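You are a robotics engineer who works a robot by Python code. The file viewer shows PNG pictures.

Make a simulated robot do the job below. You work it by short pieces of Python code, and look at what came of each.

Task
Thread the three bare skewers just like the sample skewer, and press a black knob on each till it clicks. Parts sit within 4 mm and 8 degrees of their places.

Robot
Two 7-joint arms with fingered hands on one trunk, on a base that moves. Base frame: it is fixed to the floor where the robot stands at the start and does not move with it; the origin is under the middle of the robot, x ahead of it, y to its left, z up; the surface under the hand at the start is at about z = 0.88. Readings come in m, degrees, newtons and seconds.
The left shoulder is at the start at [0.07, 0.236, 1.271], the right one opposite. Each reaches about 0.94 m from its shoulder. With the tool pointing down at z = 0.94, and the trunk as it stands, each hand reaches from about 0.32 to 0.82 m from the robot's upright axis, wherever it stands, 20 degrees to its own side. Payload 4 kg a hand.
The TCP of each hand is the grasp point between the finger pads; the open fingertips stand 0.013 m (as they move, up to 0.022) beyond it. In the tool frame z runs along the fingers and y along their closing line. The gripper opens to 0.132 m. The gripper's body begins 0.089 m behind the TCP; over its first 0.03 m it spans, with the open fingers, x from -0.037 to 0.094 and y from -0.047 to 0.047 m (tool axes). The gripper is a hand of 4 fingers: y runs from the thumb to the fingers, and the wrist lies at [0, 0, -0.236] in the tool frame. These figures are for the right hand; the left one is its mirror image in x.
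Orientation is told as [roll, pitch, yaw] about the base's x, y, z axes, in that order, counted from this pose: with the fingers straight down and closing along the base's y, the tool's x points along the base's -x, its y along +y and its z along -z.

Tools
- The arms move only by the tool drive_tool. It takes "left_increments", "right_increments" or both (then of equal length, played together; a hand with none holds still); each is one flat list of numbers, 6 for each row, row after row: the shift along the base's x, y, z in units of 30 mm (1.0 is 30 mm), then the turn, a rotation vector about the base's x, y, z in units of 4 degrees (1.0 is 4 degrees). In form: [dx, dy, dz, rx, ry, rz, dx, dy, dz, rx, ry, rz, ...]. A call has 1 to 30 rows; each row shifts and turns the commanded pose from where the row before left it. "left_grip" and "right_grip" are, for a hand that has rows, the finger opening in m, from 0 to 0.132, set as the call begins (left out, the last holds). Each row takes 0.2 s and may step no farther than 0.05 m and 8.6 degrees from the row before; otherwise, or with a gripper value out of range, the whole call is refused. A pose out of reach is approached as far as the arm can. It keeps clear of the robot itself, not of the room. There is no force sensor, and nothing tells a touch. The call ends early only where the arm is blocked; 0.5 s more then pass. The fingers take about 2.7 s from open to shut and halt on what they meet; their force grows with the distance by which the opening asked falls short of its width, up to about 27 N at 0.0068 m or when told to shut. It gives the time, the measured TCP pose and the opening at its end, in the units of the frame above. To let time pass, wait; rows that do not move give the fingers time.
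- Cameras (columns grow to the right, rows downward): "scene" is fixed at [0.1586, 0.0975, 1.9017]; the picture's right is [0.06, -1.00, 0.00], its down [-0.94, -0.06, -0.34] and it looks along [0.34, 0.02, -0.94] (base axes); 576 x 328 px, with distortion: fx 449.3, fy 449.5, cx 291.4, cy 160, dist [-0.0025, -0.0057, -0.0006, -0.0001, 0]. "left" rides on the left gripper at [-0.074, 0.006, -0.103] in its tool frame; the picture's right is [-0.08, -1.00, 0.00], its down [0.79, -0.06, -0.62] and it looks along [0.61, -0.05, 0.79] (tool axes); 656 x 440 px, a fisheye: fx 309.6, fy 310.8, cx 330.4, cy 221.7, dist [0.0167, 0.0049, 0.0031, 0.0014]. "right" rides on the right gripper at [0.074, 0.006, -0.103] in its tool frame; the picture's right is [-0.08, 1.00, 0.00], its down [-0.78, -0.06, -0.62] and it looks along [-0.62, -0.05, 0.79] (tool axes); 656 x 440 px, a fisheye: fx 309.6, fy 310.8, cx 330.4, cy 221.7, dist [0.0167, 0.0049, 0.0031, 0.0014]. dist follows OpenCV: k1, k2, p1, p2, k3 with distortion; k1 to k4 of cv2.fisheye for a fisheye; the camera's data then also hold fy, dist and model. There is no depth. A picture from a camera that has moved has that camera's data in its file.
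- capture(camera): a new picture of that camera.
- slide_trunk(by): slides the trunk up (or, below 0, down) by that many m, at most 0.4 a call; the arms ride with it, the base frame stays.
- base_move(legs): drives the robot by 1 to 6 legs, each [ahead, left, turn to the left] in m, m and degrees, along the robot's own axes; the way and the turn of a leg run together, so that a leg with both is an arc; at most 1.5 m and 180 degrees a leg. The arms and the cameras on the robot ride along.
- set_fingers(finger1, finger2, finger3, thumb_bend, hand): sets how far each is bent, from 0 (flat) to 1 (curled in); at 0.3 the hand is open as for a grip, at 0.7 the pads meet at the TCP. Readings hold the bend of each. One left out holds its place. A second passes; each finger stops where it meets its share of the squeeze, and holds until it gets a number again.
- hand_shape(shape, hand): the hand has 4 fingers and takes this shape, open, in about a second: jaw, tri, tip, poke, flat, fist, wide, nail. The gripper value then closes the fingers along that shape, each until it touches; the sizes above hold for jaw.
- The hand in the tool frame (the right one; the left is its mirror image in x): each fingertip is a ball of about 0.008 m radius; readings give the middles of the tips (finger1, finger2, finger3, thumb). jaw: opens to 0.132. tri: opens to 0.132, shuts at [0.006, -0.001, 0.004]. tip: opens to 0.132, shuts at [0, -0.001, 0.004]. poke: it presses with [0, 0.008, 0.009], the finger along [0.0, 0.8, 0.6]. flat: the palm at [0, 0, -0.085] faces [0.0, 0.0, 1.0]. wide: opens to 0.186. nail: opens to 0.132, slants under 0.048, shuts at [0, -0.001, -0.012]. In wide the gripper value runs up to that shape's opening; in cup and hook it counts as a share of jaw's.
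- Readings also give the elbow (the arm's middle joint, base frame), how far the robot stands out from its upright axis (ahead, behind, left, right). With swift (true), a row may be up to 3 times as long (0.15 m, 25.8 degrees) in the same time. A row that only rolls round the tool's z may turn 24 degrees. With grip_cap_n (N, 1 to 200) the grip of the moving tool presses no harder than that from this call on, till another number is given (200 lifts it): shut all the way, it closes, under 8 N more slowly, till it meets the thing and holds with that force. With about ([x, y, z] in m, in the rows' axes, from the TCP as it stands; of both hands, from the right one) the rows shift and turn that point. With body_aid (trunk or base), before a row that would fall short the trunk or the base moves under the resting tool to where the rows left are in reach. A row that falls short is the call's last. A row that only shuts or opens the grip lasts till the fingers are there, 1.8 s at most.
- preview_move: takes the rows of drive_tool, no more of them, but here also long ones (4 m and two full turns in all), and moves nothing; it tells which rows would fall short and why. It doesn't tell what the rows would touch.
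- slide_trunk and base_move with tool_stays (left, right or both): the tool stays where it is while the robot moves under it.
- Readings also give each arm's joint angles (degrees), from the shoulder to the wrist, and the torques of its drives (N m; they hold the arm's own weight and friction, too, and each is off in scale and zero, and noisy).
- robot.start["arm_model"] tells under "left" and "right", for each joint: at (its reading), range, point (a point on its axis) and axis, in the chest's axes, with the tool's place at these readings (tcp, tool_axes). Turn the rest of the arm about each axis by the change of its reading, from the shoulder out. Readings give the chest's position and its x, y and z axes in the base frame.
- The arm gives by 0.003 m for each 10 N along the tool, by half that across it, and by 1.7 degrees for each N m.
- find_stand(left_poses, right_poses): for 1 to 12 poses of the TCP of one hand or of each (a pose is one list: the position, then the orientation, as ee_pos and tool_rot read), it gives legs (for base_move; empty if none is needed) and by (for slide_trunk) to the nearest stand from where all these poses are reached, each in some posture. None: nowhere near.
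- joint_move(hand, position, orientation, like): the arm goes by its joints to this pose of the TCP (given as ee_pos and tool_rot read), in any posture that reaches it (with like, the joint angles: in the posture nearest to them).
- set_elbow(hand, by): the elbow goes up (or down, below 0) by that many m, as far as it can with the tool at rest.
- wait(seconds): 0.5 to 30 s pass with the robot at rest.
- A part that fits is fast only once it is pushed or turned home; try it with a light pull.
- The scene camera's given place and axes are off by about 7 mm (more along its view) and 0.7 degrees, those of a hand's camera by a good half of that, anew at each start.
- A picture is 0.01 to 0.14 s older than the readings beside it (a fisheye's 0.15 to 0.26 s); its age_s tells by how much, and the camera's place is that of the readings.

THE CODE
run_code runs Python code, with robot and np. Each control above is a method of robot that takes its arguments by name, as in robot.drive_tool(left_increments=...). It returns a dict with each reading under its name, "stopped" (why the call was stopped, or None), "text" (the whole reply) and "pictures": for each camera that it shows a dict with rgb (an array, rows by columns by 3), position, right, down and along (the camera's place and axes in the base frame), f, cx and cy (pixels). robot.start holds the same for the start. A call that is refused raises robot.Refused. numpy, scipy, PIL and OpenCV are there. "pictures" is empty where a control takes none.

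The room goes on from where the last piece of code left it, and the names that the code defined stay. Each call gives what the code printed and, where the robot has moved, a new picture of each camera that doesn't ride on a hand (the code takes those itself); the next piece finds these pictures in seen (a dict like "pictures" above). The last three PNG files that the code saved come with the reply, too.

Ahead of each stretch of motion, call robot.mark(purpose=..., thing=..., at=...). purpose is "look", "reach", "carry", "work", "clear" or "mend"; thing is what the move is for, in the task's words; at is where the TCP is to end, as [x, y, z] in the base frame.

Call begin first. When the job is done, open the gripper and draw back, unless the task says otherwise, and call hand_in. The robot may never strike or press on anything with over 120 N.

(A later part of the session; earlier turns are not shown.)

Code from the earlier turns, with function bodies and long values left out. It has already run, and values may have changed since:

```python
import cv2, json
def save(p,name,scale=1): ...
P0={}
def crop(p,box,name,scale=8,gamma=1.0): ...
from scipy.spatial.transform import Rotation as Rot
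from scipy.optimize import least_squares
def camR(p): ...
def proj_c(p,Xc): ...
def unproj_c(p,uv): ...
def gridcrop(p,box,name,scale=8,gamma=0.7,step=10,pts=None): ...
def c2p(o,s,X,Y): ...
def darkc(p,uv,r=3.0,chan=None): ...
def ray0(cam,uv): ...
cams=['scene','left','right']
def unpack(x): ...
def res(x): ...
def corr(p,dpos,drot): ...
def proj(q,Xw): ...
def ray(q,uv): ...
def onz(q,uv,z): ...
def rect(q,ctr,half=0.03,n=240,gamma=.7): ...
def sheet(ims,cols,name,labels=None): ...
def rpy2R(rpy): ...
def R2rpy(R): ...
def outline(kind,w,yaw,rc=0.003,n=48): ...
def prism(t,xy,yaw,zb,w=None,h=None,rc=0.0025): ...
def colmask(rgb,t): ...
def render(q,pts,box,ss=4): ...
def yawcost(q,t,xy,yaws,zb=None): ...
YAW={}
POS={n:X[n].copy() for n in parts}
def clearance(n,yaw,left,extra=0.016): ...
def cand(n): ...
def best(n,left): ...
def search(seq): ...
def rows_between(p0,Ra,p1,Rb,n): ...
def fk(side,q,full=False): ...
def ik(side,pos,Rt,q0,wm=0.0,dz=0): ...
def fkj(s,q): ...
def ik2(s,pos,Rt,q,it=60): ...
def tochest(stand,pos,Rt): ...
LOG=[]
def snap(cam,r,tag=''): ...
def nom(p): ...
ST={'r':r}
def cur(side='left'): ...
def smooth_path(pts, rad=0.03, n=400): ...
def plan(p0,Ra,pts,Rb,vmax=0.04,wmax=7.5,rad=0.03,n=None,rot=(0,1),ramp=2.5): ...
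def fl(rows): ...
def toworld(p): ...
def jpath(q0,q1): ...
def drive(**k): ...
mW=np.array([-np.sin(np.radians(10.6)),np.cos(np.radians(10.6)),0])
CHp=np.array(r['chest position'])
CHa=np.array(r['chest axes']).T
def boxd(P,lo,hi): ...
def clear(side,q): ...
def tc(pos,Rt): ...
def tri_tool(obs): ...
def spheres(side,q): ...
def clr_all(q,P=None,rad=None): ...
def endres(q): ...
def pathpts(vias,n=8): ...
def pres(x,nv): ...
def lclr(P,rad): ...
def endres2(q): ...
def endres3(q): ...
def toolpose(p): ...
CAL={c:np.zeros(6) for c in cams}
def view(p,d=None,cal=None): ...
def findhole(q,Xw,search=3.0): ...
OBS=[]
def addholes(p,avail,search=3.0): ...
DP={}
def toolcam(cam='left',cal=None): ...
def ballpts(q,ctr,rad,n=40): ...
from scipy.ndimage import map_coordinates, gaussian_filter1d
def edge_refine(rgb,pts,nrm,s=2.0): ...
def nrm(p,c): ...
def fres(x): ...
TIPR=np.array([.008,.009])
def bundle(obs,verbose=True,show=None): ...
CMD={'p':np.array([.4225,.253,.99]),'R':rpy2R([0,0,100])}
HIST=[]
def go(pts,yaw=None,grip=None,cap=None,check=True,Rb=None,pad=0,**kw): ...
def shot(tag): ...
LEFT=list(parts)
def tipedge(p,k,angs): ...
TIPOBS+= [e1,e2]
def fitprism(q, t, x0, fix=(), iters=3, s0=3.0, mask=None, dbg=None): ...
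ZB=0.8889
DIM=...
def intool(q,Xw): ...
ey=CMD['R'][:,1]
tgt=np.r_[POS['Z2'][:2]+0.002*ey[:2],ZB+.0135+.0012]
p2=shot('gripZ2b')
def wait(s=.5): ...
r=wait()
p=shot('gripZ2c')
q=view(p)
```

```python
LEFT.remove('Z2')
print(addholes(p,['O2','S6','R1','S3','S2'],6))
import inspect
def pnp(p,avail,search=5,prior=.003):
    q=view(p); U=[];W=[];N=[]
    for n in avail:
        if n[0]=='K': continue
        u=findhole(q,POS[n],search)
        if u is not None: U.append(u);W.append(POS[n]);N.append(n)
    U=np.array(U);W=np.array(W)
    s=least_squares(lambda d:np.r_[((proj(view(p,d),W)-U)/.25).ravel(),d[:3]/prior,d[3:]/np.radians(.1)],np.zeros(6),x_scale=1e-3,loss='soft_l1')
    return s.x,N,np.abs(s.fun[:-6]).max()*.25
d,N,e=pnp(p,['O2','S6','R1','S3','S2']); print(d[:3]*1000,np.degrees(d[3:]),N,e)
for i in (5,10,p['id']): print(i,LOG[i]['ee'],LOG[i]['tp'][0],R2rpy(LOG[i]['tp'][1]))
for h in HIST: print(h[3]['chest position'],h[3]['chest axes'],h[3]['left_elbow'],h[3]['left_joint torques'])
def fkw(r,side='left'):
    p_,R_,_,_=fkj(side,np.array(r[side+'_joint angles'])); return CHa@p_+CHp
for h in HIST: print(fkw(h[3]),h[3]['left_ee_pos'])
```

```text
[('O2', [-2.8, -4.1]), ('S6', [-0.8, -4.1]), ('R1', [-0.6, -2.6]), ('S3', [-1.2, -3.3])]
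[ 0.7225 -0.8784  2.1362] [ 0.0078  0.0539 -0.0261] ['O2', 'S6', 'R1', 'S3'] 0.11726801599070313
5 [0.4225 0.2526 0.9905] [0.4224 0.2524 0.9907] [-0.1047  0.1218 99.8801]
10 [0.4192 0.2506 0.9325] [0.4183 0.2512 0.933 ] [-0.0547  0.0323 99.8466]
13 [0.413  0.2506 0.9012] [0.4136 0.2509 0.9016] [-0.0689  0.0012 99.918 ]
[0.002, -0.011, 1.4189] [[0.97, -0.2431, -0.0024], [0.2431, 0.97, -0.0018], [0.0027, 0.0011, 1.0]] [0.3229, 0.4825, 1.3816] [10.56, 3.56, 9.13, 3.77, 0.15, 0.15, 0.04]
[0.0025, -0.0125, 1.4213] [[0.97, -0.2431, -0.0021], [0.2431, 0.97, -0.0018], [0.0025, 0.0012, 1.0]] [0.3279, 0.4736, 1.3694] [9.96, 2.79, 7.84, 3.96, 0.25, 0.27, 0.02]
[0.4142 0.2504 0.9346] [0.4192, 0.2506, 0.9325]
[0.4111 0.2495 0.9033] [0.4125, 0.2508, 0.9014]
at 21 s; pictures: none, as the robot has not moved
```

```python
import re
src=None
POSESD={'default':(.0008,.08)}
def bundle(obs,verbose=True,show=None,sdp=.0008):
    nm=sorted({o[1] for o in obs}); ids=sorted({o[0] for o in obs if LOG[o[0]]['cam']!='scene'}); allid=sorted({o[0] for o in obs})
    ix={n:i for i,n in enumerate(nm)}; by={i:[o for o in obs if o[0]==i] for i in allid}
    arr={i:(np.array([ix[o[1]] for o in L]),np.array([o[2] for o in L]),np.array([o[3] for o in L])[:,None]) for i,L in by.items()}
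    grp=[[ix[n] for n in nm if n[0]==g] for g in 'OSYRZKbrT']; grp=[g for g in grp if len(g)>1]; nt=len(TIPOBS); o0=20+3*nt
    def un(x): return {c:x[6*i:6*i+6] for i,c in enumerate(cams)},{k:x[o0+6*i:o0+6+6*i] for i,k in enumerate(ids)},x[o0+6*len(ids):].reshape(-1,3)
    dirs=[unproj_c(P0['left'],e) for e,_,_ in TIPOBS]
    def f(x):
        cal,dp,Xa=un(x); rr=[]
        for i in allid:
            j,uv,s=arr[i]; rr.append(((proj(view(LOG[i],dp.get(i),cal),Xa[j])-uv)/s).ravel())
        for c in cams:
            k=1 if c=='scene' else .55; rr+=[cal[c][:3]/(.005*k),cal[c][3:]/np.radians(.5*k)]
        for i in ids:
            k=2 if LOG[i]['tag']=='start' else 1; rr+=[dp[i][:3]/(sdp*k),dp[i][3:]/np.radians(.08*k)]
        for g in grp: rr.append((Xa[g,2]-Xa[g,2].mean())/.0002)
        q=toolcam('left',cal['left'])
        for k,(e,tip,w) in enumerate(TIPOBS):
            dt=x[20+3*k:23+3*k]; rr+=[(np.linalg.norm(np.cross(dirs[k]@q['R'].T,tip+dt-q['c']),axis=1)-x[18+w])/.00015,dt/(.0003 if k<2 else .001)]
        rr.append((x[18:20]-[.008,.0088])/.0007)
        return np.concatenate(rr)
    x0=np.concatenate([CAL[c] for c in cams]+[TIPR,np.zeros(3*nt)]+[DP.get(i,np.zeros(6)) for i in ids]+[POS[n] for n in nm])
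    s=least_squares(f,x0,x_scale=1e-3,loss='soft_l1',max_nfev=40)
    cal,dp,Xa=un(s.x); CAL.update({c:v.copy() for c,v in cal.items()}); DP.update({k:v.copy() for k,v in dp.items()}); TIPR[:]=s.x[18:20]
    for n in nm: POS[n]=Xa[ix[n]].copy()
    sd=np.sqrt(np.diag(np.linalg.inv(s.jac.T@s.jac)))
    if verbose:
        print('cost',s.cost,'dof',len(s.fun)-len(s.x),'tips',(s.x[18:o0]*1000).round(2))
        for i,c in enumerate(cams): print(c,(CAL[c][:3]*1000).round(2),np.degrees(CAL[c][3:]).round(2),'sd',(sd[6*i:6*i+3]*1000).round(2),np.degrees(sd[6*i+3:6*i+6]).round(2))
        for i in allid:
            j,uv,_=arr[i]; e=np.linalg.norm(proj(view(LOG[i],dp.get(i)),Xa[j])-uv,axis=1); print(i,LOG[i]['cam'],len(e),e.mean().round(2),[(nm[a],round(float(b),1)) for a,b in zip(j,e) if b>.9],(dp[i][:3]*1000).round(1) if i in dp else '',np.degrees(dp[i][3:]).round(2) if i in dp else '')
        sp=sd[o0+6*len(ids):].reshape(-1,3)
        for n in nm:
            if show is None or n[0] in show or n in show: print(n,POS[n],(sp[ix[n]]*1000).round(1))
del TIPOBS[2:]
bundle(OBS,show=['Z','T'])
qt_=toolcam(); q=view(p,DP[p['id']]); print(q['t'])
u=darkc(p,(330,195.5),10); print(u)
ztop=intool(q,[q['t'][0],q['t'][1],POS['Z2'][2]])[2]; h=onz(qt_,u,ztop); print('hole in tool',h)
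x,e=fitprism(q,'Z',[*onz(q,u,POS['Z2'][2])[:2],0,POS['Z2'][2],.014,.040],fix=(2,4,5),mask=lambda P:np.abs(P[:,1]-193)>15); print(x,e,intool(q,[x[0],x[1],x[3]]))
pts=np.r_[ballpts(qt_,p['tips'][1],.008,30),ballpts(qt_,p['tips'][3],.009,30),proj(q,prism('Z',x[:2],0,x[3]-.014)[[*range(0,48,2),*range(240,288,2)]])]
gridcrop(p,(240,120,430,250),'a.png',8,.6,10,pts)
```

```text
cost 25.718331682268275 dof 216 tips [ 8.18  9.08  0.08 -0.13  0.02 -0.03  0.03  0.04]
scene [ 0.76 -2.18 -0.01] [-0.07 -0.08  0.04] sd [3.16 3.24 2.66] [0.17 0.18 0.17]
left [ 2.56 -0.84 -4.51] [-0.03 -0.25  0.44] sd [0.38 0.51 0.54] [0.1  0.13 0.14]
right [ 6.94 -0.43 -3.38] [ 0.07  0.02 -0.28] sd [2.05 1.55 2.01] [0.17 0.15 0.18]
0 left 20 0.18 [] [-0.5  0.1  0.3] [-0.01  0.03  0.02]
1 right 6 0.11 [] [-0.1 -0.  -0.1] [-0.01  0.01  0.01]
2 scene 15 0.08 []  
5 left 13 0.2 [] [ 0.9  1.  -1.8] [ 0.03  0.02 -0.01]
7 scene 29 0.17 []  
8 left 14 0.26 [('rFL', 1.4)] [-0.1 -0.3  0.5] [-0.05  0.01 -0.02]
9 right 23 0.14 [] [-0.7  0.   1.2] [0.01 0.   0.01]
10 left 8 0.06 [] [-0.3 -0.1 -0.7] [-0.01  0.01  0.  ]
13 left 4 0.05 [] [ 0.4 -0.7  1.3] [ 0.    0.01 -0.02]
T1 [ 0.4949 -0.0042  1.0146] [1.1 1.2 1.6]
T2 [ 0.511  -0.0928  1.0145] [1.4 1.7 1.6]
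T3 [ 0.5264 -0.1812  1.0146] [1.7 2.1 1.6]
Z1 [0.5031 0.2492 0.902 ] [0.6 0.6 1.3]
Z2 [0.418  0.2517 0.902 ] [0.6 0.6 1.3]
Z3 [0.3656 0.3974 0.902 ] [0.8 0.7 1.3]
[0.414  0.2502 0.9028]
[329.8593 195.3531]
hole in tool [-0.0008  0.0007  0.0008]
[0.4135 0.2495 0.     0.8982 0.014  0.04  ] 0.23478785486088327 [0.0006 0.0006 0.0046]
at 21 s; pictures: a.png
```

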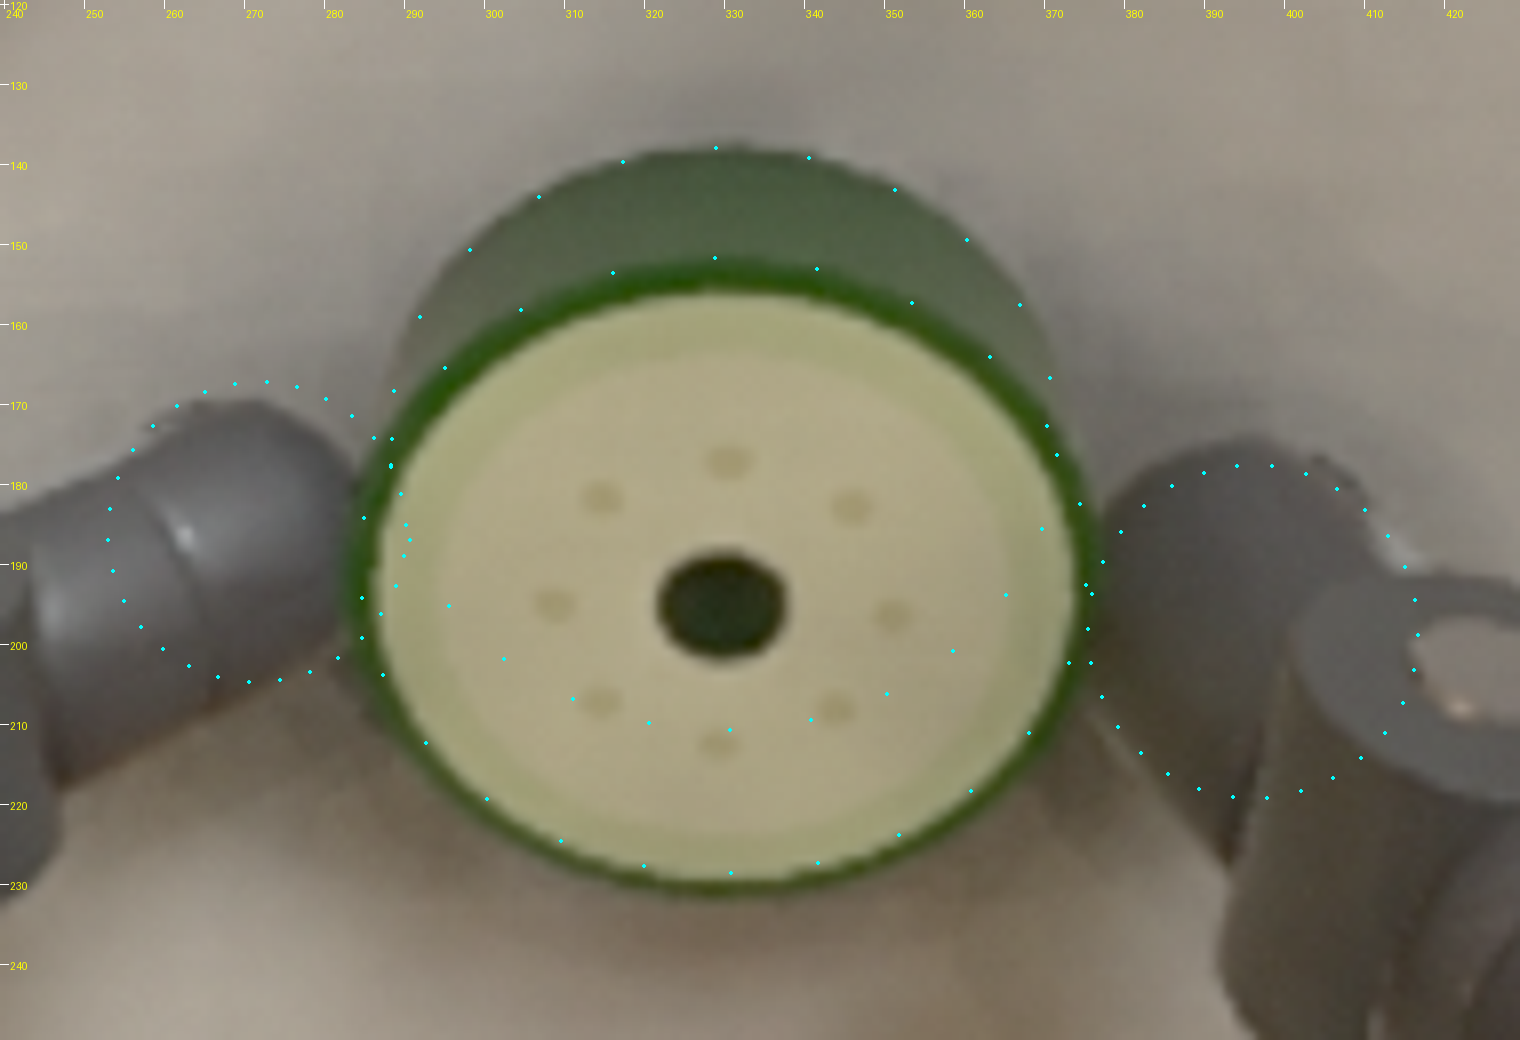

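```python
qs=view(LOG[2])
print([ (onz(qs,uv,0.88)@mW).round(4) for uv in [(415,21),(462,217)]],POS['T3']@mW)
robot.mark(purpose='carry',thing='zucchini slice',at=[0.526,-0.181,0.94])
c=CMD['p']
r=go([[c[0],c[1],0.985],[0.475,0.07,1.085],[0.5264,-0.1812,1.085]],100,vmax=.04,rad=[.05,.1],ramp=3.5)
r=wait(); print(r['left_elbow'],r['left_fingertips'])
p=shot('highT3'); save(p,'a.png',2)
q=view(p); T=POS['T3']
gridcrop(p,(260,60,400,250),'b.png',6,.6,10,proj(q,[[T[0],T[1],z] for z in np.linspace(.89,T[2],6)]))
```

```text
[np.float64(-0.3641), np.float64(-0.3542)] -0.27496407785705756
t=25.5 n=17 ee=[0.526, -0.1811, 1.0844] err=[-0.4  0.1 -0.6] rot=[ 0.  -0.1 -0.1] w=0.0371 q=[100.8, 0.2, -111.1, 76.3, -71.9, 15.2, 10.5]
wait t=26.0 ee=[0.5261, -0.1813, 1.0845] err=[-0.3 -0.1 -0.5] rot=[ 0.  -0.1 -0.1] w=0.0371 q=[100.8, 0.2, -111.1, 76.3, -71.9, 15.2, 10.5]
[0.4511, 0.0874, 1.4724] [[-0.024, 0.0838, 0.001], [-0.0011, 0.0257, 0.0053], [0.023, 0.0833, 0.0013], [0.0006, -0.027, 0.0028]]
at 26 s; pictures: scene, a.png, b.png
```

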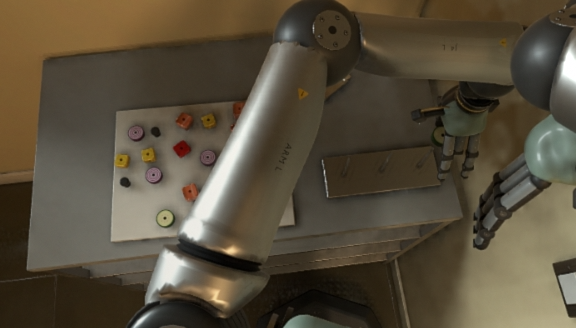

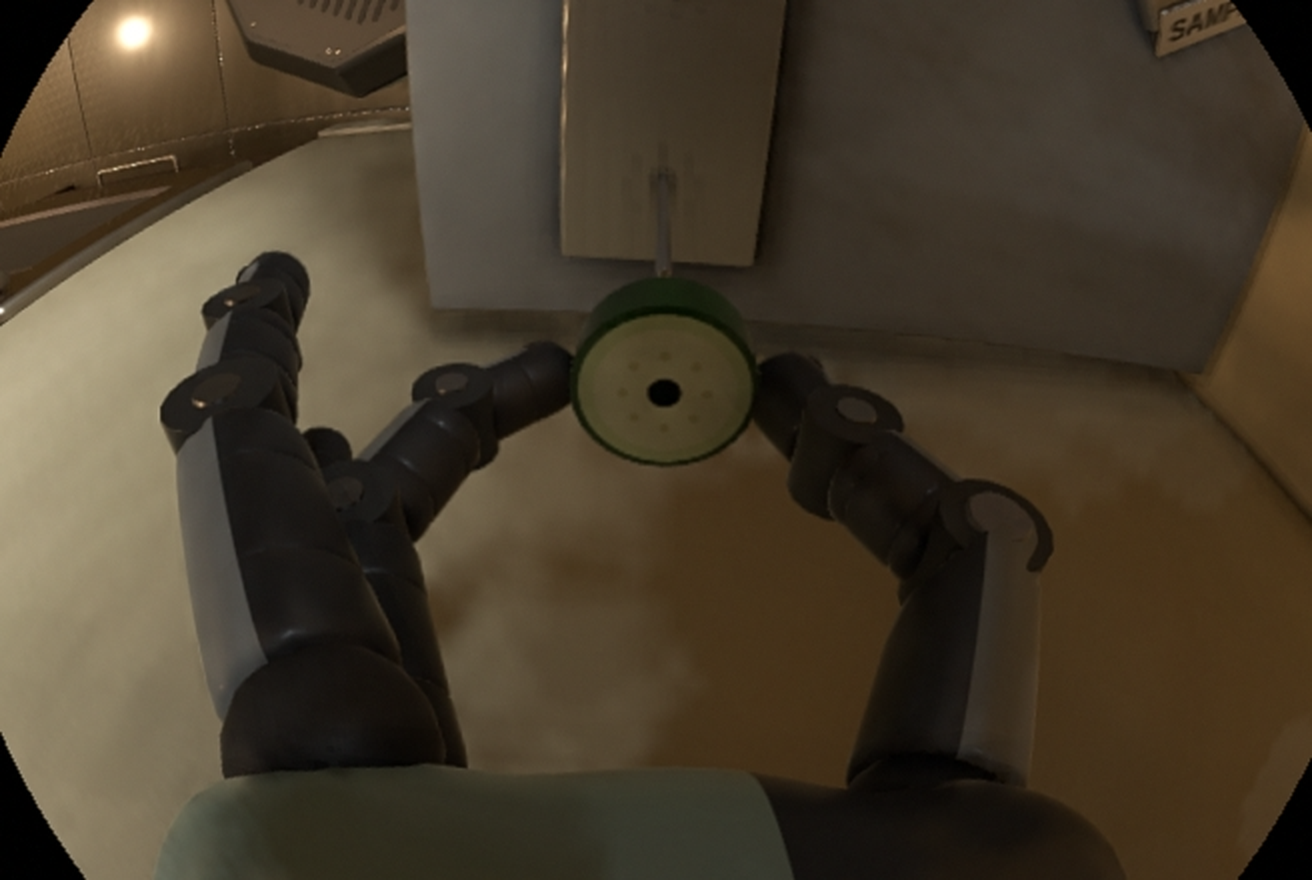

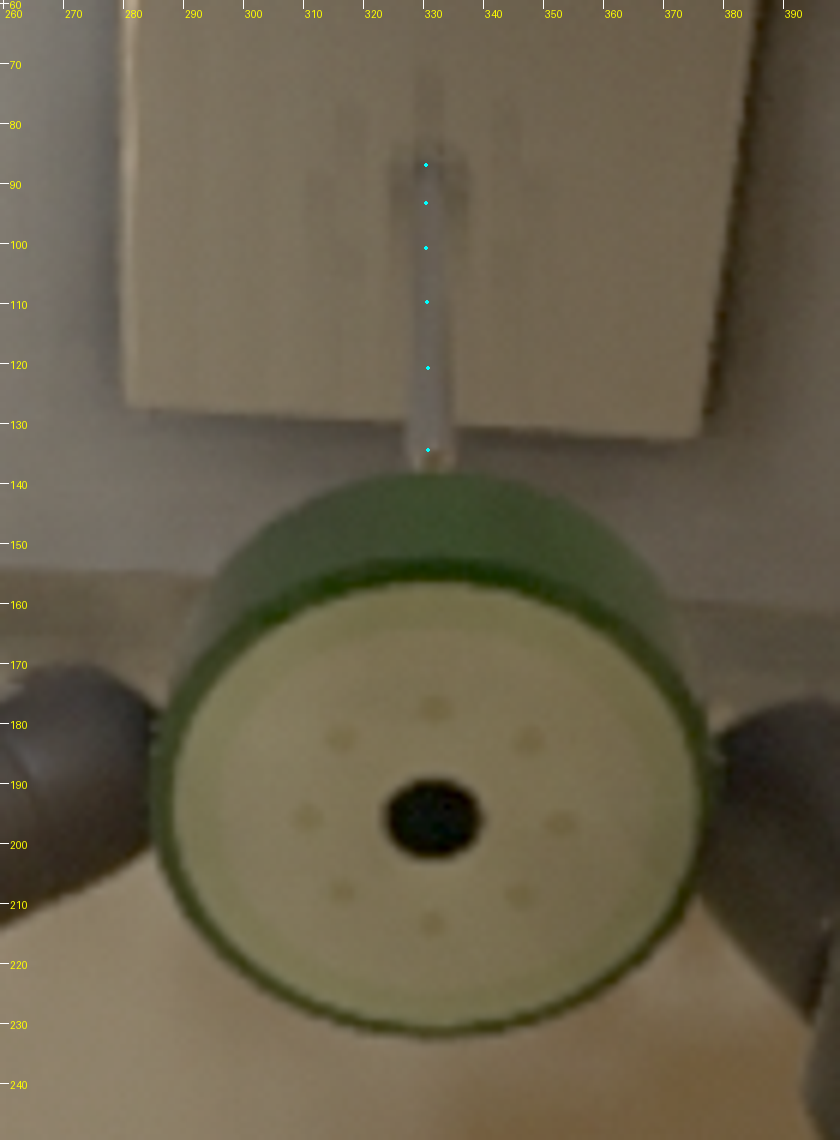

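```python
def stretch(p,box,name,scale=14,pts=None,step=5):
    a=p['rgb'].astype(float); s=a[box[1]:box[3],box[0]:box[2]]; lo,hi=np.percentile(s,1),np.percentile(s,99.5)
    b=np.clip((a-lo)/(hi-lo),0,1)*255
    return gridcrop(b,box,name,scale,1.0,step,pts)
stretch(p,(310,65,355,145),'a.png',14)
stretch(p,(272,115,390,142),'b.png',12)
```

```text
at 26 s; pictures: a.png, b.png
```

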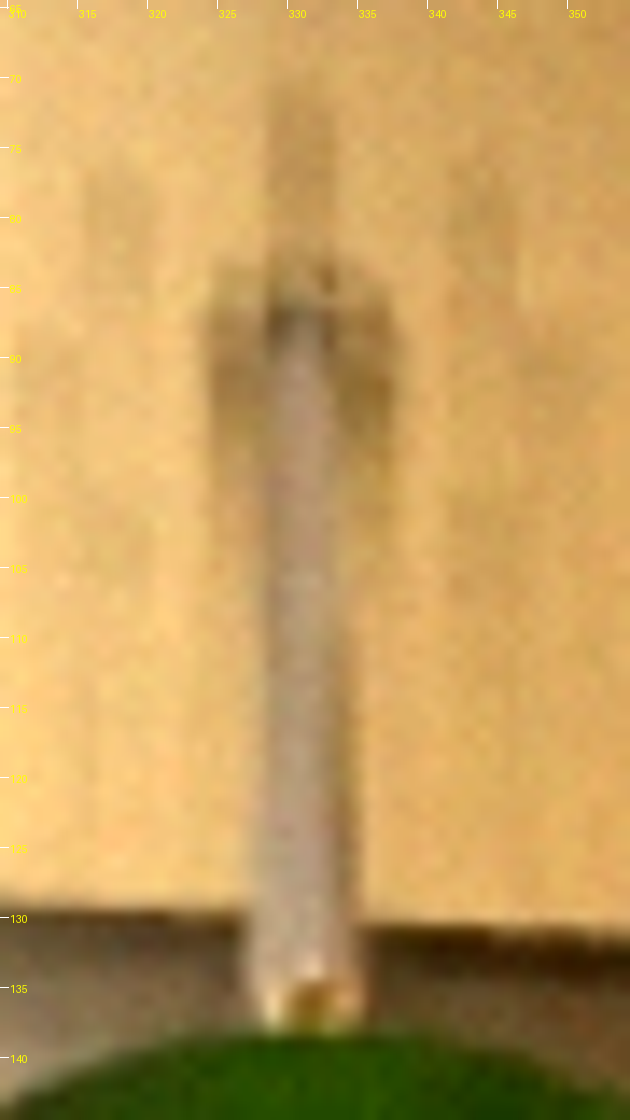

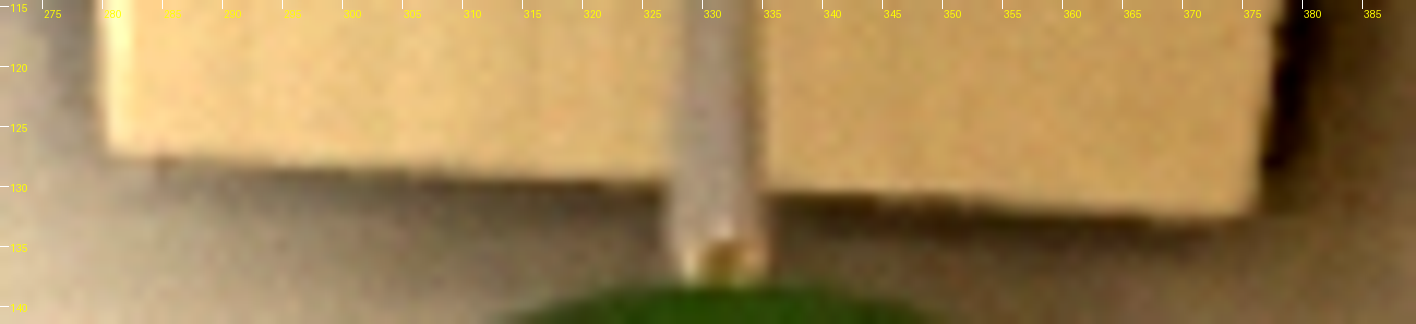

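```python
for n,uv in {'rNR':(280.2,127.6),'rFR':(376.3,132.8)}.items(): OBS.append((p['id'],n,np.array(uv),.4))
OBS.append((p['id'],'T3',np.array([331.4,135.8]),.6))
bundle(OBS,show=['T','r','Z'])
q=view(p,DP[p['id']]); ZR=POS['rNR'][2]
for z in (ZR-.002,ZR,ZR+.002): print('foot',onz(q,(330.9,88.8),z))
qt_=toolcam(); u=darkc(p,(331.5,196),10); print(u,onz(qt_,u,0.0008))
print('T3 in tool',intool(q,POS['T3']),'foot',intool(q,onz(q,(330.9,88.8),ZR)))
# depth of the slice from the size of its pale face
def fitring(p,ctr,rad,s0=3):
    qt_=toolcam(); x=np.r_[ctr,0,0].astype(float); t=np.linspace(0,2*np.pi,60,endpoint=False)
    def ring(x,t): return proj(qt_,x[:3]+np.c_[rad*np.cos(t),rad*np.sin(t),0*t]@cv2.Rodrigues(np.array([x[3],x[4],0.]))[0].T)
    P_=ring(x,t); E=edge_refine(p['rgb'],P_,nrm(P_,P_.mean(0)),s0); return E
for i in (13,p['id']):
    u=darkc(LOG[i],(331,196),10); h=onz(qt_,u,0.0008); E=fitring(LOG[i],h,.0183,2.5)
    W=np.array([onz(qt_,e,0.0008) for e in E])[:,:2]; A=np.c_[2*W,np.ones(len(W))]; so=np.linalg.lstsq(A,(W**2).sum(1),rcond=None)[0]; R_=np.sqrt(so[2]+so[:2]@so[:2]); rr=np.linalg.norm(W-so[:2],axis=1)
    print(i,h,so[:2],R_,rr.std(),np.ptp(W,axis=0))
```

```text
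cost 26.638986009572715 dof 222 tips [ 8.17  9.09  0.08 -0.13  0.02 -0.03  0.04  0.04]
scene [ 0.62 -1.66  0.7 ] [-0.08 -0.04  0.03] sd [3.05 3.13 2.12] [0.17 0.17 0.11]
left [ 2.55 -0.77 -4.49] [-0.04 -0.23  0.44] sd [0.38 0.44 0.54] [0.1  0.11 0.1 ]
right [ 6.59 -0.42 -3.9 ] [ 0.1   0.   -0.31] sd [1.82 1.44 1.91] [0.17 0.13 0.15]
0 left 20 0.18 [] [-0.4  0.1  0.4] [-0.01  0.03  0.02]
1 right 6 0.11 [] [-0.  -0.  -0.1] [-0.01  0.01  0.01]
2 scene 15 0.07 []  
5 left 13 0.2 [] [ 0.8  0.9 -1.7] [ 0.03  0.02 -0.01]
7 scene 29 0.18 []  
8 left 14 0.26 [('rFL', 1.5)] [-0.2 -0.3  0.6] [-0.05  0.01 -0.02]
9 right 23 0.17 [] [-0.8  0.1  1.2] [-0.    0.02  0.01]
10 left 8 0.06 [] [-0.3 -0.1 -0.6] [-0.01  0.01  0.  ]
13 left 4 0.06 [] [ 0.4 -0.8  1.3] [ 0.    0.01 -0.02]
14 left 3 0.14 [] [-0.   0.1 -0.2] [ 0.   -0.01  0.  ]
T1 [ 0.495  -0.0044  1.0146] [0.8 0.9 1.5]
T2 [ 0.5112 -0.0932  1.0146] [0.9 1.2 1.5]
T3 [ 0.5268 -0.1818  1.0146] [0.8 1.1 1.5]
Z1 [0.5032 0.2492 0.9021] [0.6 0.5 1.1]
Z2 [0.418  0.2516 0.9021] [0.6 0.5 1.2]
Z3 [0.3655 0.3974 0.902 ] [0.8 0.7 1.2]
rFL [0.5349 0.0463 0.8898] [0.8 0.9 1.5]
rFR [ 0.584  -0.2165  0.8898] [1.  1.1 1.5]
rNL [0.439  0.0289 0.8898] [0.9 1.3 1.5]
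rNR [ 0.4864 -0.2341  0.8898] [1.  1.2 1.5]
foot [ 0.5275 -0.1833  0.8878]
foot [ 0.5273 -0.1829  0.8898]
foot [ 0.5272 -0.1824  0.8918]
[331.7039 196.0931] [-0.0005 -0.0001  0.0008]
T3 in tool [ 0.0009 -0.0002  0.0696] foot [ 0.0021 -0.0002  0.1943]
13 [-0.0008  0.0007  0.0008] [-0.0007  0.0006] 0.01807057522613377 7.19082618835892e-05 [0.0362 0.0361]
14 [-0.0005 -0.0001  0.0008] [-0.0004 -0.0002] 0.018216878157959165 9.777672793852189e-05 [0.0366 0.0364]
at 26 s; pictures: none, as the robot has not moved
```

```python
def gotool(d,**k): return go(CMD['p']+CMD['R']@np.array(d,float),**k)
r=gotool([0.0023,-0.0001,0.048],vmax=.014,pad=2)
p=shot('lowT3'); q=view(p)
F3=np.array([.5273,-.1829,ZR])
pts=proj(q,[[F3[0],F3[1],z] for z in np.linspace(ZR,.96,4)]+[POS['rNR'],POS['rFR']])
print(pts); stretch(p,(265,80,395,165),'a.png',11,pts)
print(onz(qt_,darkc(p,(331.5,196),10),.0008))
```

```text
t=27.7 n=8 ee=[0.5277, -0.1837, 1.0369] err=[ 0.8 -0.3 -0.1] rot=[ 0.  -0.1 -0.1] w=0.0371 q=[96.0, -1.3, -113.6, 73.0, -68.8, 12.3, 9.3]
[[330.301   99.6977]
 [330.381  107.9386]
 [330.4767 117.8534]
 [330.5929 129.9844]
 [272.1423 144.3279]
 [382.5682 150.1904]]
[-0.0005 -0.      0.0008]
at 28 s; pictures: scene, a.png
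```

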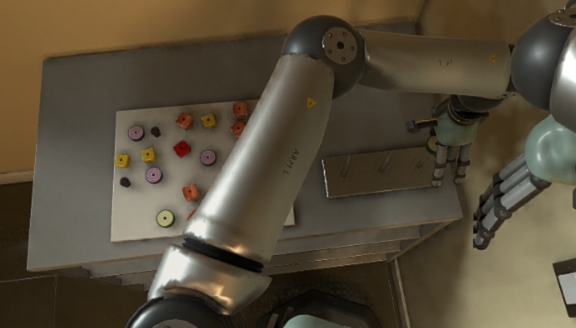

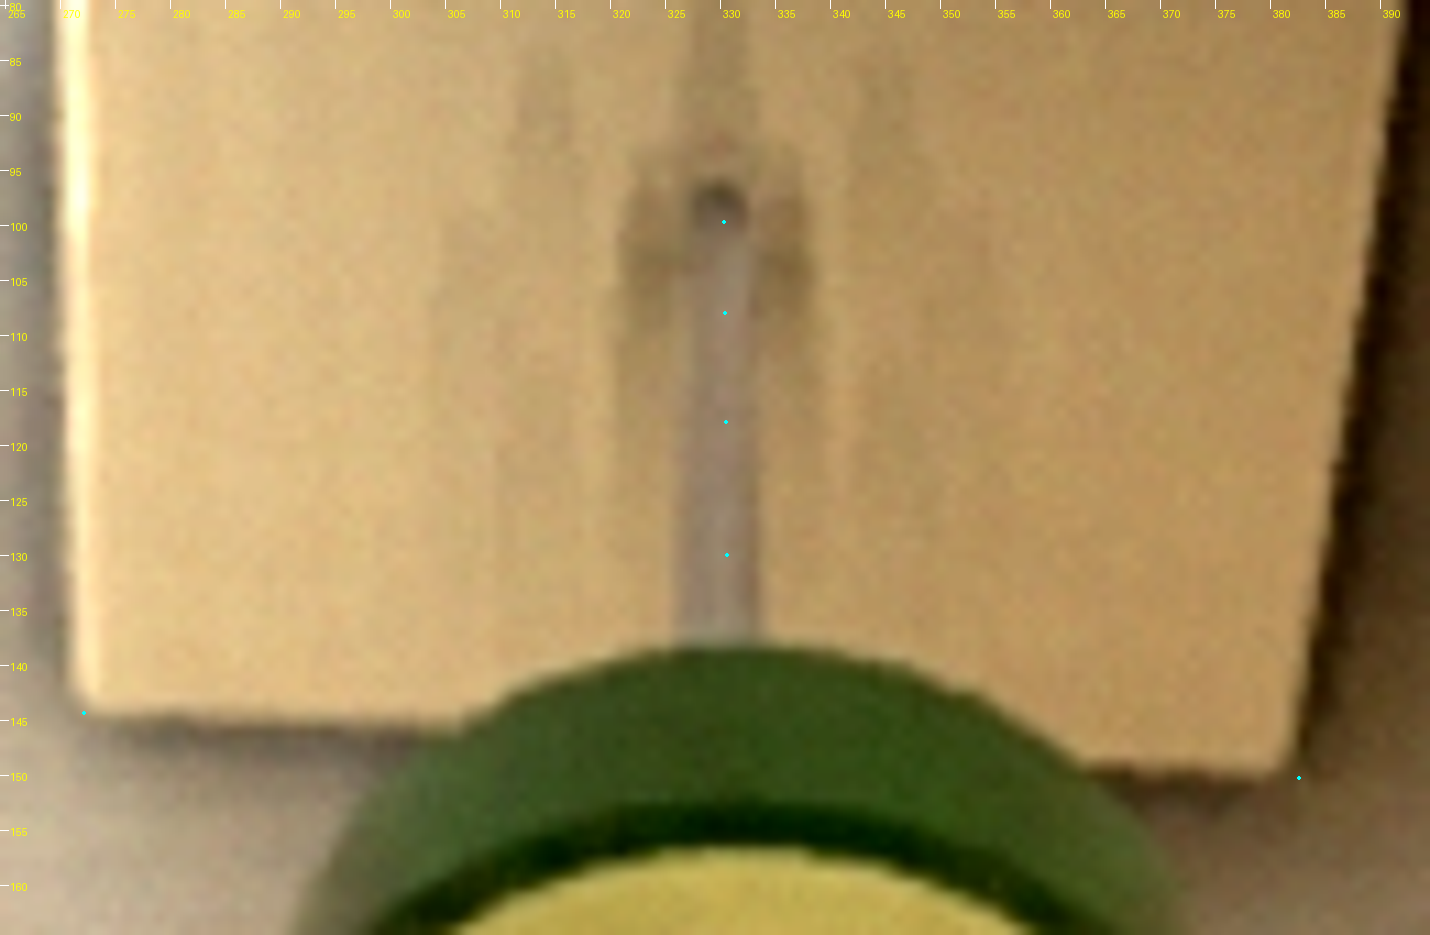

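```python
ft=intool(q,onz(q,(329.7,98.8),ZR)); h=onz(qt_,darkc(p,(331.5,196),10),.0008); d=ft[:2]-h[:2]; print(ft,h,d)
def rows_tool(steps):
    return np.array([np.r_[CMD['R']@np.array(s,float)/.03,0,0,0] for s in steps])
def run_rows(rows,grip=None,cap=None,check=True):
    if check:
        t=robot.preview_move(left_increments=fl(rows))['text']
        if not t.startswith('every row'): raise RuntimeError(t)
    k=dict(left_increments=fl(rows))
    if grip is not None: k['left_grip']=float(grip)
    if cap is not None: k['grip_cap_n']=float(cap)
    r=drive(**k); CMD['p']=CMD['p']+rows[:,:3].sum(0)*.03
    e=np.array(r['left_ee_pos'])-CMD['p']; er=Rot.from_matrix(rpy2R(r['left_tool_rot'])@CMD['R'].T).as_rotvec(degrees=True); HIST.append((CMD['p'].copy(),e,er,r))
    print(f"t={r['time']} n={len(rows)} ee={r['left_ee_pos']} err={(e*1000).round(1)} rot={er.round(1)} w={r['left_grip_width']} tq={r['left_joint torques']}")
    if r['stopped']:
        CMD['p']=np.array(r['left_ee_pos']); CMD['R']=rpy2R(r['left_tool_rot']); raise RuntimeError(r['text'])
    return r
print(ST['r']['left_joint torques'])
r=run_rows(rows_tool([[d[0],d[1],.002],[0,0,.003],[0,0,.003],[0,0,.003],[0,0,.003],[0,0,.004],[0,0,.004],[0,0,.004],[0,0,0]]))
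p=shot('inT3'); gridcrop(p,(240,80,430,260),'a.png',6,.6,10)
```

```text
[-0.0008  0.001   0.1466] [-0.0005 -0.      0.0008] [-0.0003  0.0011]
[21.17, 1.05, 10.21, -0.15, 0.16, 0.14, 0.05]
t=29.6 n=9 ee=[0.5269, -0.1845, 1.0104] err=[ 1.1 -1.2 -0.6] rot=[ 0.1 -0.1 -0.2] w=0.0371 tq=[21.75, -0.14, 10.23, -0.02, 0.35, 0.13, 0.15]
at 30 s; pictures: scene, a.png
```

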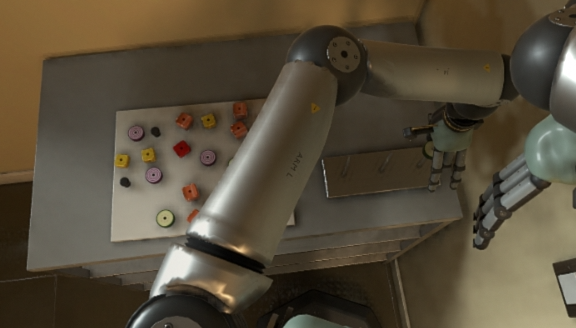

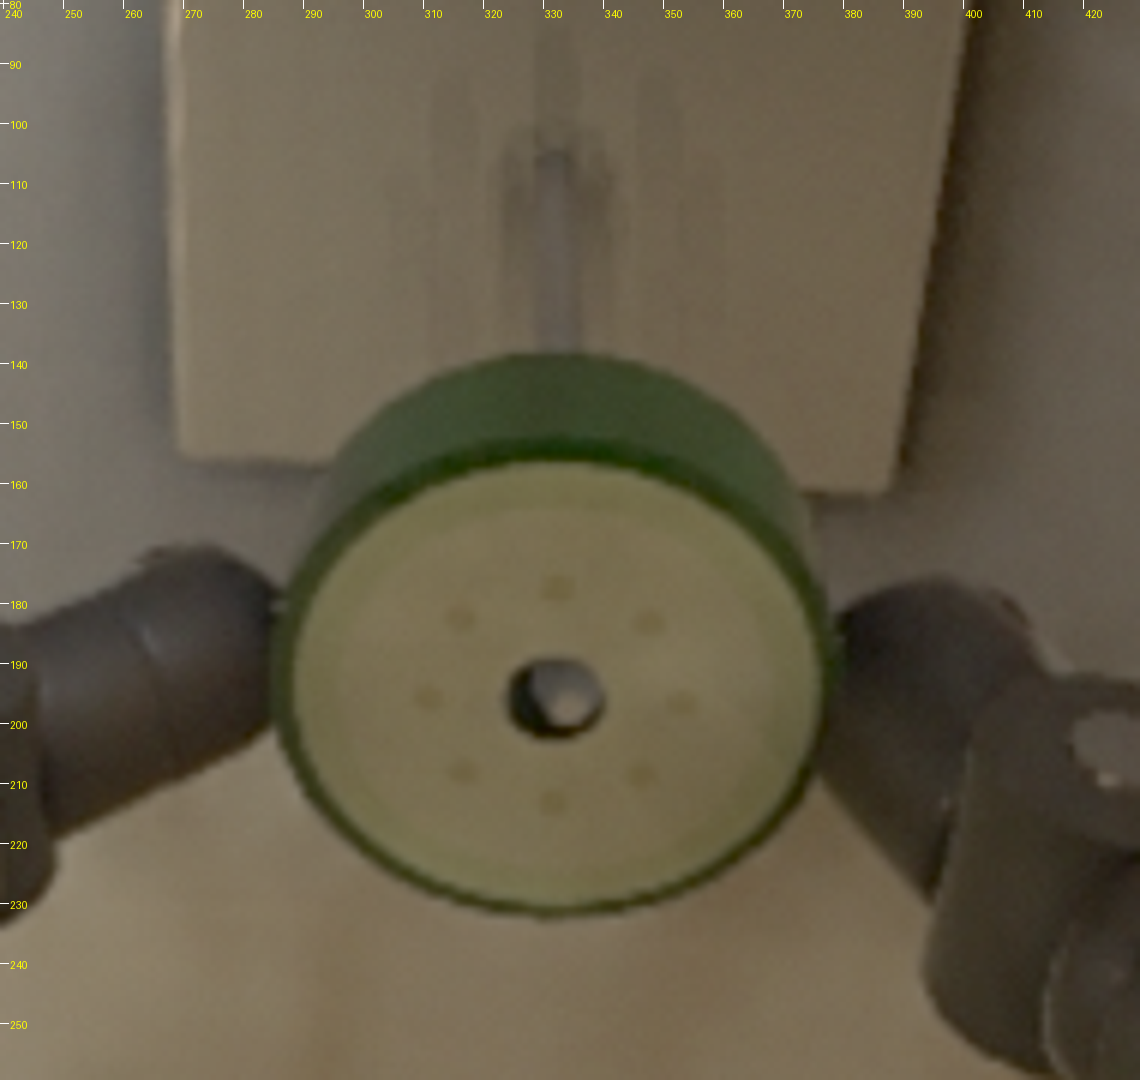

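```python
r=gotool([-0.0003,-0.0007,0.073],vmax=.014)
robot.mark(purpose='clear',thing='zucchini slice',at=[0.526,-0.183,1.05])
r=run_rows(np.zeros((1,6)),grip=0.054,check=False)
r=wait()
p=shot('relZ'); save(p,'a.png',2); print(r['left_fingertips'])
```

```text
t=31.7 n=8 ee=[0.5268, -0.1831, 0.9369] err=[ 0.4 -0.2 -1.1] rot=[-0.1 -0.  -0.1] w=0.0371 q=[86.3, -5.2, -120.5, 63.7, -61.0, 9.3, 6.2]
t=33.4 n=1 ee=[0.5263, -0.1828, 0.9371] err=[-0.1  0.1 -0.9] rot=[-0.1 -0.  -0.1] w=0.0532 tq=[21.1, -2.19, 9.87, -0.01, 0.13, 0.12, 0.04]
wait t=33.9 ee=[0.5263, -0.1828, 0.937] err=[-0.1  0.1 -1. ] rot=[-0.1 -0.  -0.1] w=0.0532 q=[86.4, -5.1, -120.5, 63.9, -61.0, 9.1, 6.4]
[[-0.0232, 0.1006, -0.0102], [-0.0007, 0.0338, 0.005], [0.0232, 0.1008, -0.0094], [0.0001, -0.036, 0.0039]]
at 34 s; pictures: scene, a.png
```

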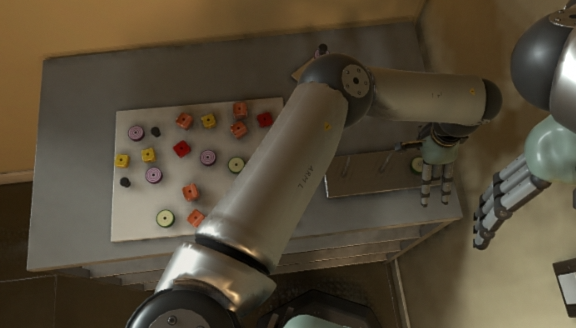

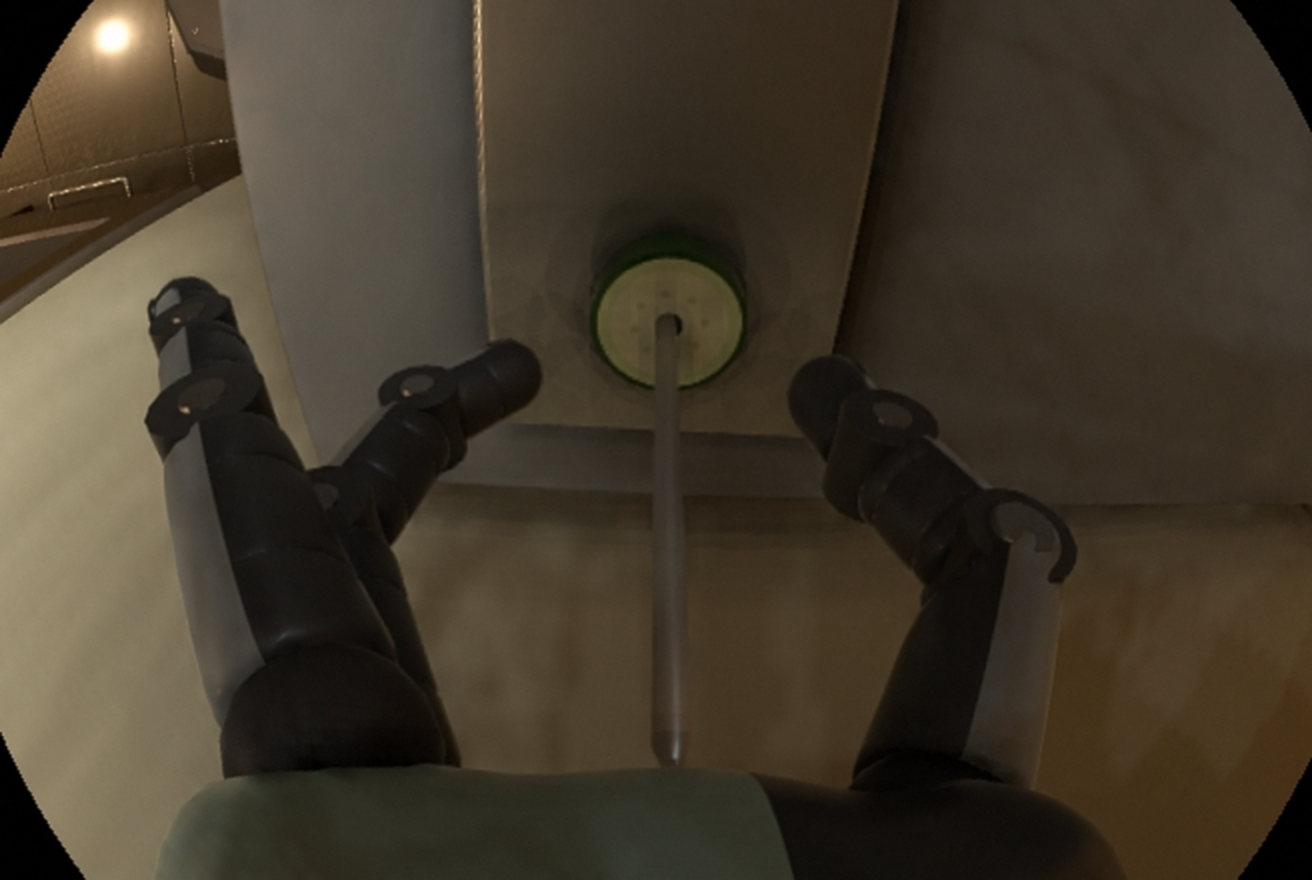

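```python
q=view(p)
stretch(p,(315,350,355,390),'a.png',16); stretch(p,(285,105,385,225),'b.png',9)
def rodline(p,v0,v1,uc,hw=14):
    a=p['rgb'].astype(float); out=[]
    for v in range(v0,v1,6):
        row=a[v-2:v+3].mean(0); b=row[:,2]/row.sum(1); g=gaussian_filter1d(b,.8,order=1); us=np.arange(int(uc-hw),int(uc+hw))
        l=us[g[us].argmax()]; r_=us[g[us].argmin()]
        f=lambda i:i+.5*(g[i-1]-g[i+1])/(g[i-1]-2*g[i]+g[i+1]); out.append((v,f(l),f(r_)))
    return np.array(out)
L=rodline(p,270,360,334); print(L)
for v,l,r_ in L[::3]:
    dl,dr=ray(qt_,(l,v)),ray(qt_,(r_,v)); dm=(dl+dr)/2; t=(0-qt_['c'][0])/dm[0]; print(qt_['c']+t*dm,t*np.linalg.norm(dl-dr))
E=None
for zt in (.902,.904,.906):
    u=np.array([335.3,161.5]); h=intool(q,onz(q,u,zt)); E=fitring(p,h,.0182,2.5); E=E[np.abs(E[:,0]-333.5)>8]
    W=np.array([onz(q,e,zt) for e in E])[:,:2]; A=np.c_[2*W,np.ones(len(W))]; so=np.linalg.lstsq(A,(W**2).sum(1),rcond=None)[0]; print(zt,so[:2],np.sqrt(so[2]+so[:2]@so[:2]))
```

```text
[[270.     326.976  342.314 ]
 [276.     332.5576 341.6434]
 [282.     326.1548 342.6255]
 [288.     326.0128 342.4697]
 [294.     326.5253 342.105 ]
 [300.     325.982  342.9458]
 [306.     327.0908 341.5287]
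 [312.     333.4096 342.2209]
 [318.     327.7521 340.8393]
 [324.     327.959  339.6593]
 [330.     327.7926 340.0199]
 [336.     335.4383 339.7796]
 [342.     335.1781 339.847 ]
 [348.     335.4088 339.7668]
 [354.     335.2444 339.8465]]
[ 0.     -0.0009 -0.0401] 0.004820852238790808
[ 0.     -0.0007 -0.0474] 0.004896348657447966
[ 0.     -0.0006 -0.0541] 0.004084826846841068
[ 0.     -0.0005 -0.0602] 0.003159885327301056
[ 0.     -0.0014 -0.0658] 0.0012093104902782992
0.902 [ 0.5286 -0.1845] 0.01856228097323281
0.904 [ 0.5283 -0.1835] 0.01832246827982334
0.906 [ 0.528  -0.1825] 0.018076136532192047
at 34 s; pictures: a.png, b.png
```

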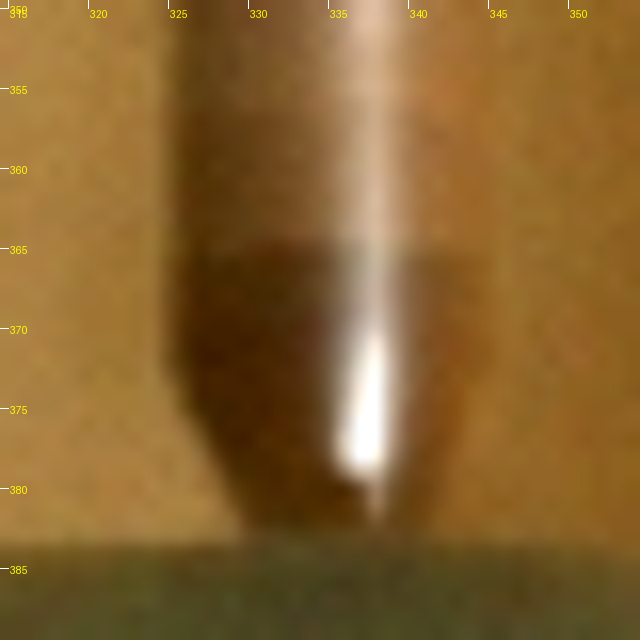

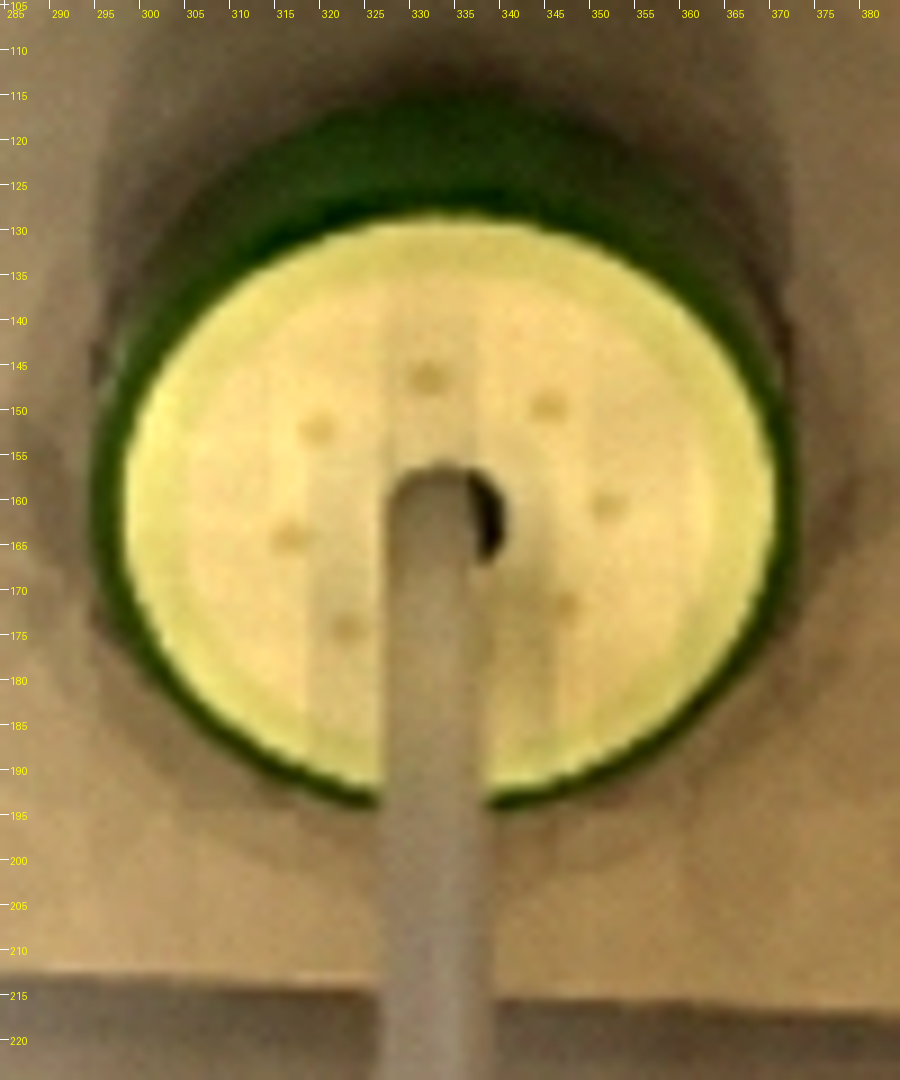

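```python
ZB=0.888; ZR=0.8905; ZTIP=1.015
ROD={3:np.array([.5270,-.1829]),2:np.array([.5113,-.0940]),1:np.array([.4951,-.0050])}
STACK={1:[],2:[],3:['Z']}
def stacktop(j): return ZR+sum(DIM[t][2] for t in STACK[j])
THING={'Z':'zucchini slice','S':'salmon cube','R':'red pepper piece','Y':'yellow piece','O':'onion slice','K':'black knob'}
GAP={'Z':.0012,'S':.004,'R':.0002,'Y':.002,'O':.0005}
def ztop(n): return ZB+DIM[n[0]][2]
for n in LEFT:
    if n[0]!='K': print(n,round(POS[n][2]-ztop(n),4),end='; ')
def locate(p,n):
    others=[o for o in LEFT if o[0]!='K']
    q0=view(p); ok=[]
    for o in others:
        v=intool(q0,POS[o]); uv=proj(q0,POS[o])[0]
        if o==n or not occl(p,uv): ok.append(o)
    try: d,N,e=pnp(p,ok,6,prior=.0015)
    except Exception as ex: d,N,e=np.zeros(6),[],0
    q=view(p,d); return q,d,N,e
def occl(p,uv):
    # rough outline of fingers and palm in the left picture
    if uv[1]>372: return True
    w=p['w']; f=proj(qt_,[p['tips'][1],p['tips'][3]])
    A=np.array([[f[0][0]+30,f[0][1]-30],[f[0][0]+30,f[0][1]+20],[215,290],[240,390],[60,390],[55,115],[165,115],[175,170]],np.float32)
    B=np.array([[f[1][0]-32,f[1][1]-32],[f[1][0]+40,f[1][1]-32],[555,245],[545,400],[410,400],[440,295],[f[1][0]-32,f[1][1]+25]],np.float32)
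    return max(cv2.pointPolygonTest(A,(float(uv[0]),float(uv[1])),False),cv2.pointPolygonTest(B,(float(uv[0]),float(uv[1])),False))>0
def reach(n,yaw,open_=None):
    c=CMD['p']; P=POS[n]; t=n[0]
    robot.mark(purpose='reach',thing=THING[t],at=[float(P[0]),float(P[1]),float(ZB+.015)])
    gate=np.array([.487,.045,1.058]); zh=.934
    pts=[[c[0],c[1],1.058],gate,[P[0],P[1],.985],[P[0],P[1],zh]]
    L=[np.linalg.norm(np.array(b)-np.array(a)) for a,b in zip([c]+pts[:-1],pts)]; f0=(L[0]+.6*L[1])/sum(L); f1=1-.6*L[3]/sum(L)
    r=go(pts,yaw,vmax=.042,rad=[.035,.08,.04],rot=(f0,f1),ramp=3,pad=2,grip=open_)
    p=shot('hover'+n); q,d,N,e=locate(p,n); print('pnp',(d[:3]*1000).round(1),N,round(e,2))
    return p,q
def aim(p,q,n):
    t=n[0]; u=findhole(q,POS[n],6); W=onz(q,u,POS[n][2]); print(n,'seen',W,'moved',((W-POS[n])*1000).round(1),'tool',intool(q,W))
    if t in 'RSY':
        ys=YAW[n]+np.arange(-12,12.1,1); y=ys[yawcost(q,t,W[:2],ys,ZB).argmin()]; print('yaw',y,YAW[n]); YAW[n]=y
    return W
p,q=reach('S5',61); W=aim(p,q,'S5'); save(p,'a.png',2)
```

```text
O1 -0.0002; O2 -0.0002; O3 -0.0002; R1 -0.0; R2 -0.0; R3 -0.0001; S1 -0.0001; S2 -0.0001; S3 -0.0001; S4 -0.0001; S5 -0.0001; S6 -0.0002; Y1 -0.0002; Y2 -0.0002; Y3 -0.0003; Z1 0.0001; Z3 0.0; t=39.3 n=22 ee=[0.3682, 0.3252, 0.9334] err=[-0.4 -0.5 -0.6] rot=[ 0.3 -0.1 -0.1] w=0.0536 q=[89.4, 88.9, -128.6, 125.7, -56.5, -22.0, -74.8]
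pnp [0.8 0.3 0.2] ['O2', 'R3', 'S4', 'S5', 'Z1', 'Z3'] 0.48
S5 seen [0.3685 0.3259 0.9119] moved [-0.1  0.2  0. ] tool [0.0002 0.0012 0.022 ]
yaw 56.0 61.0
at 39 s; pictures: scene, a.png
```

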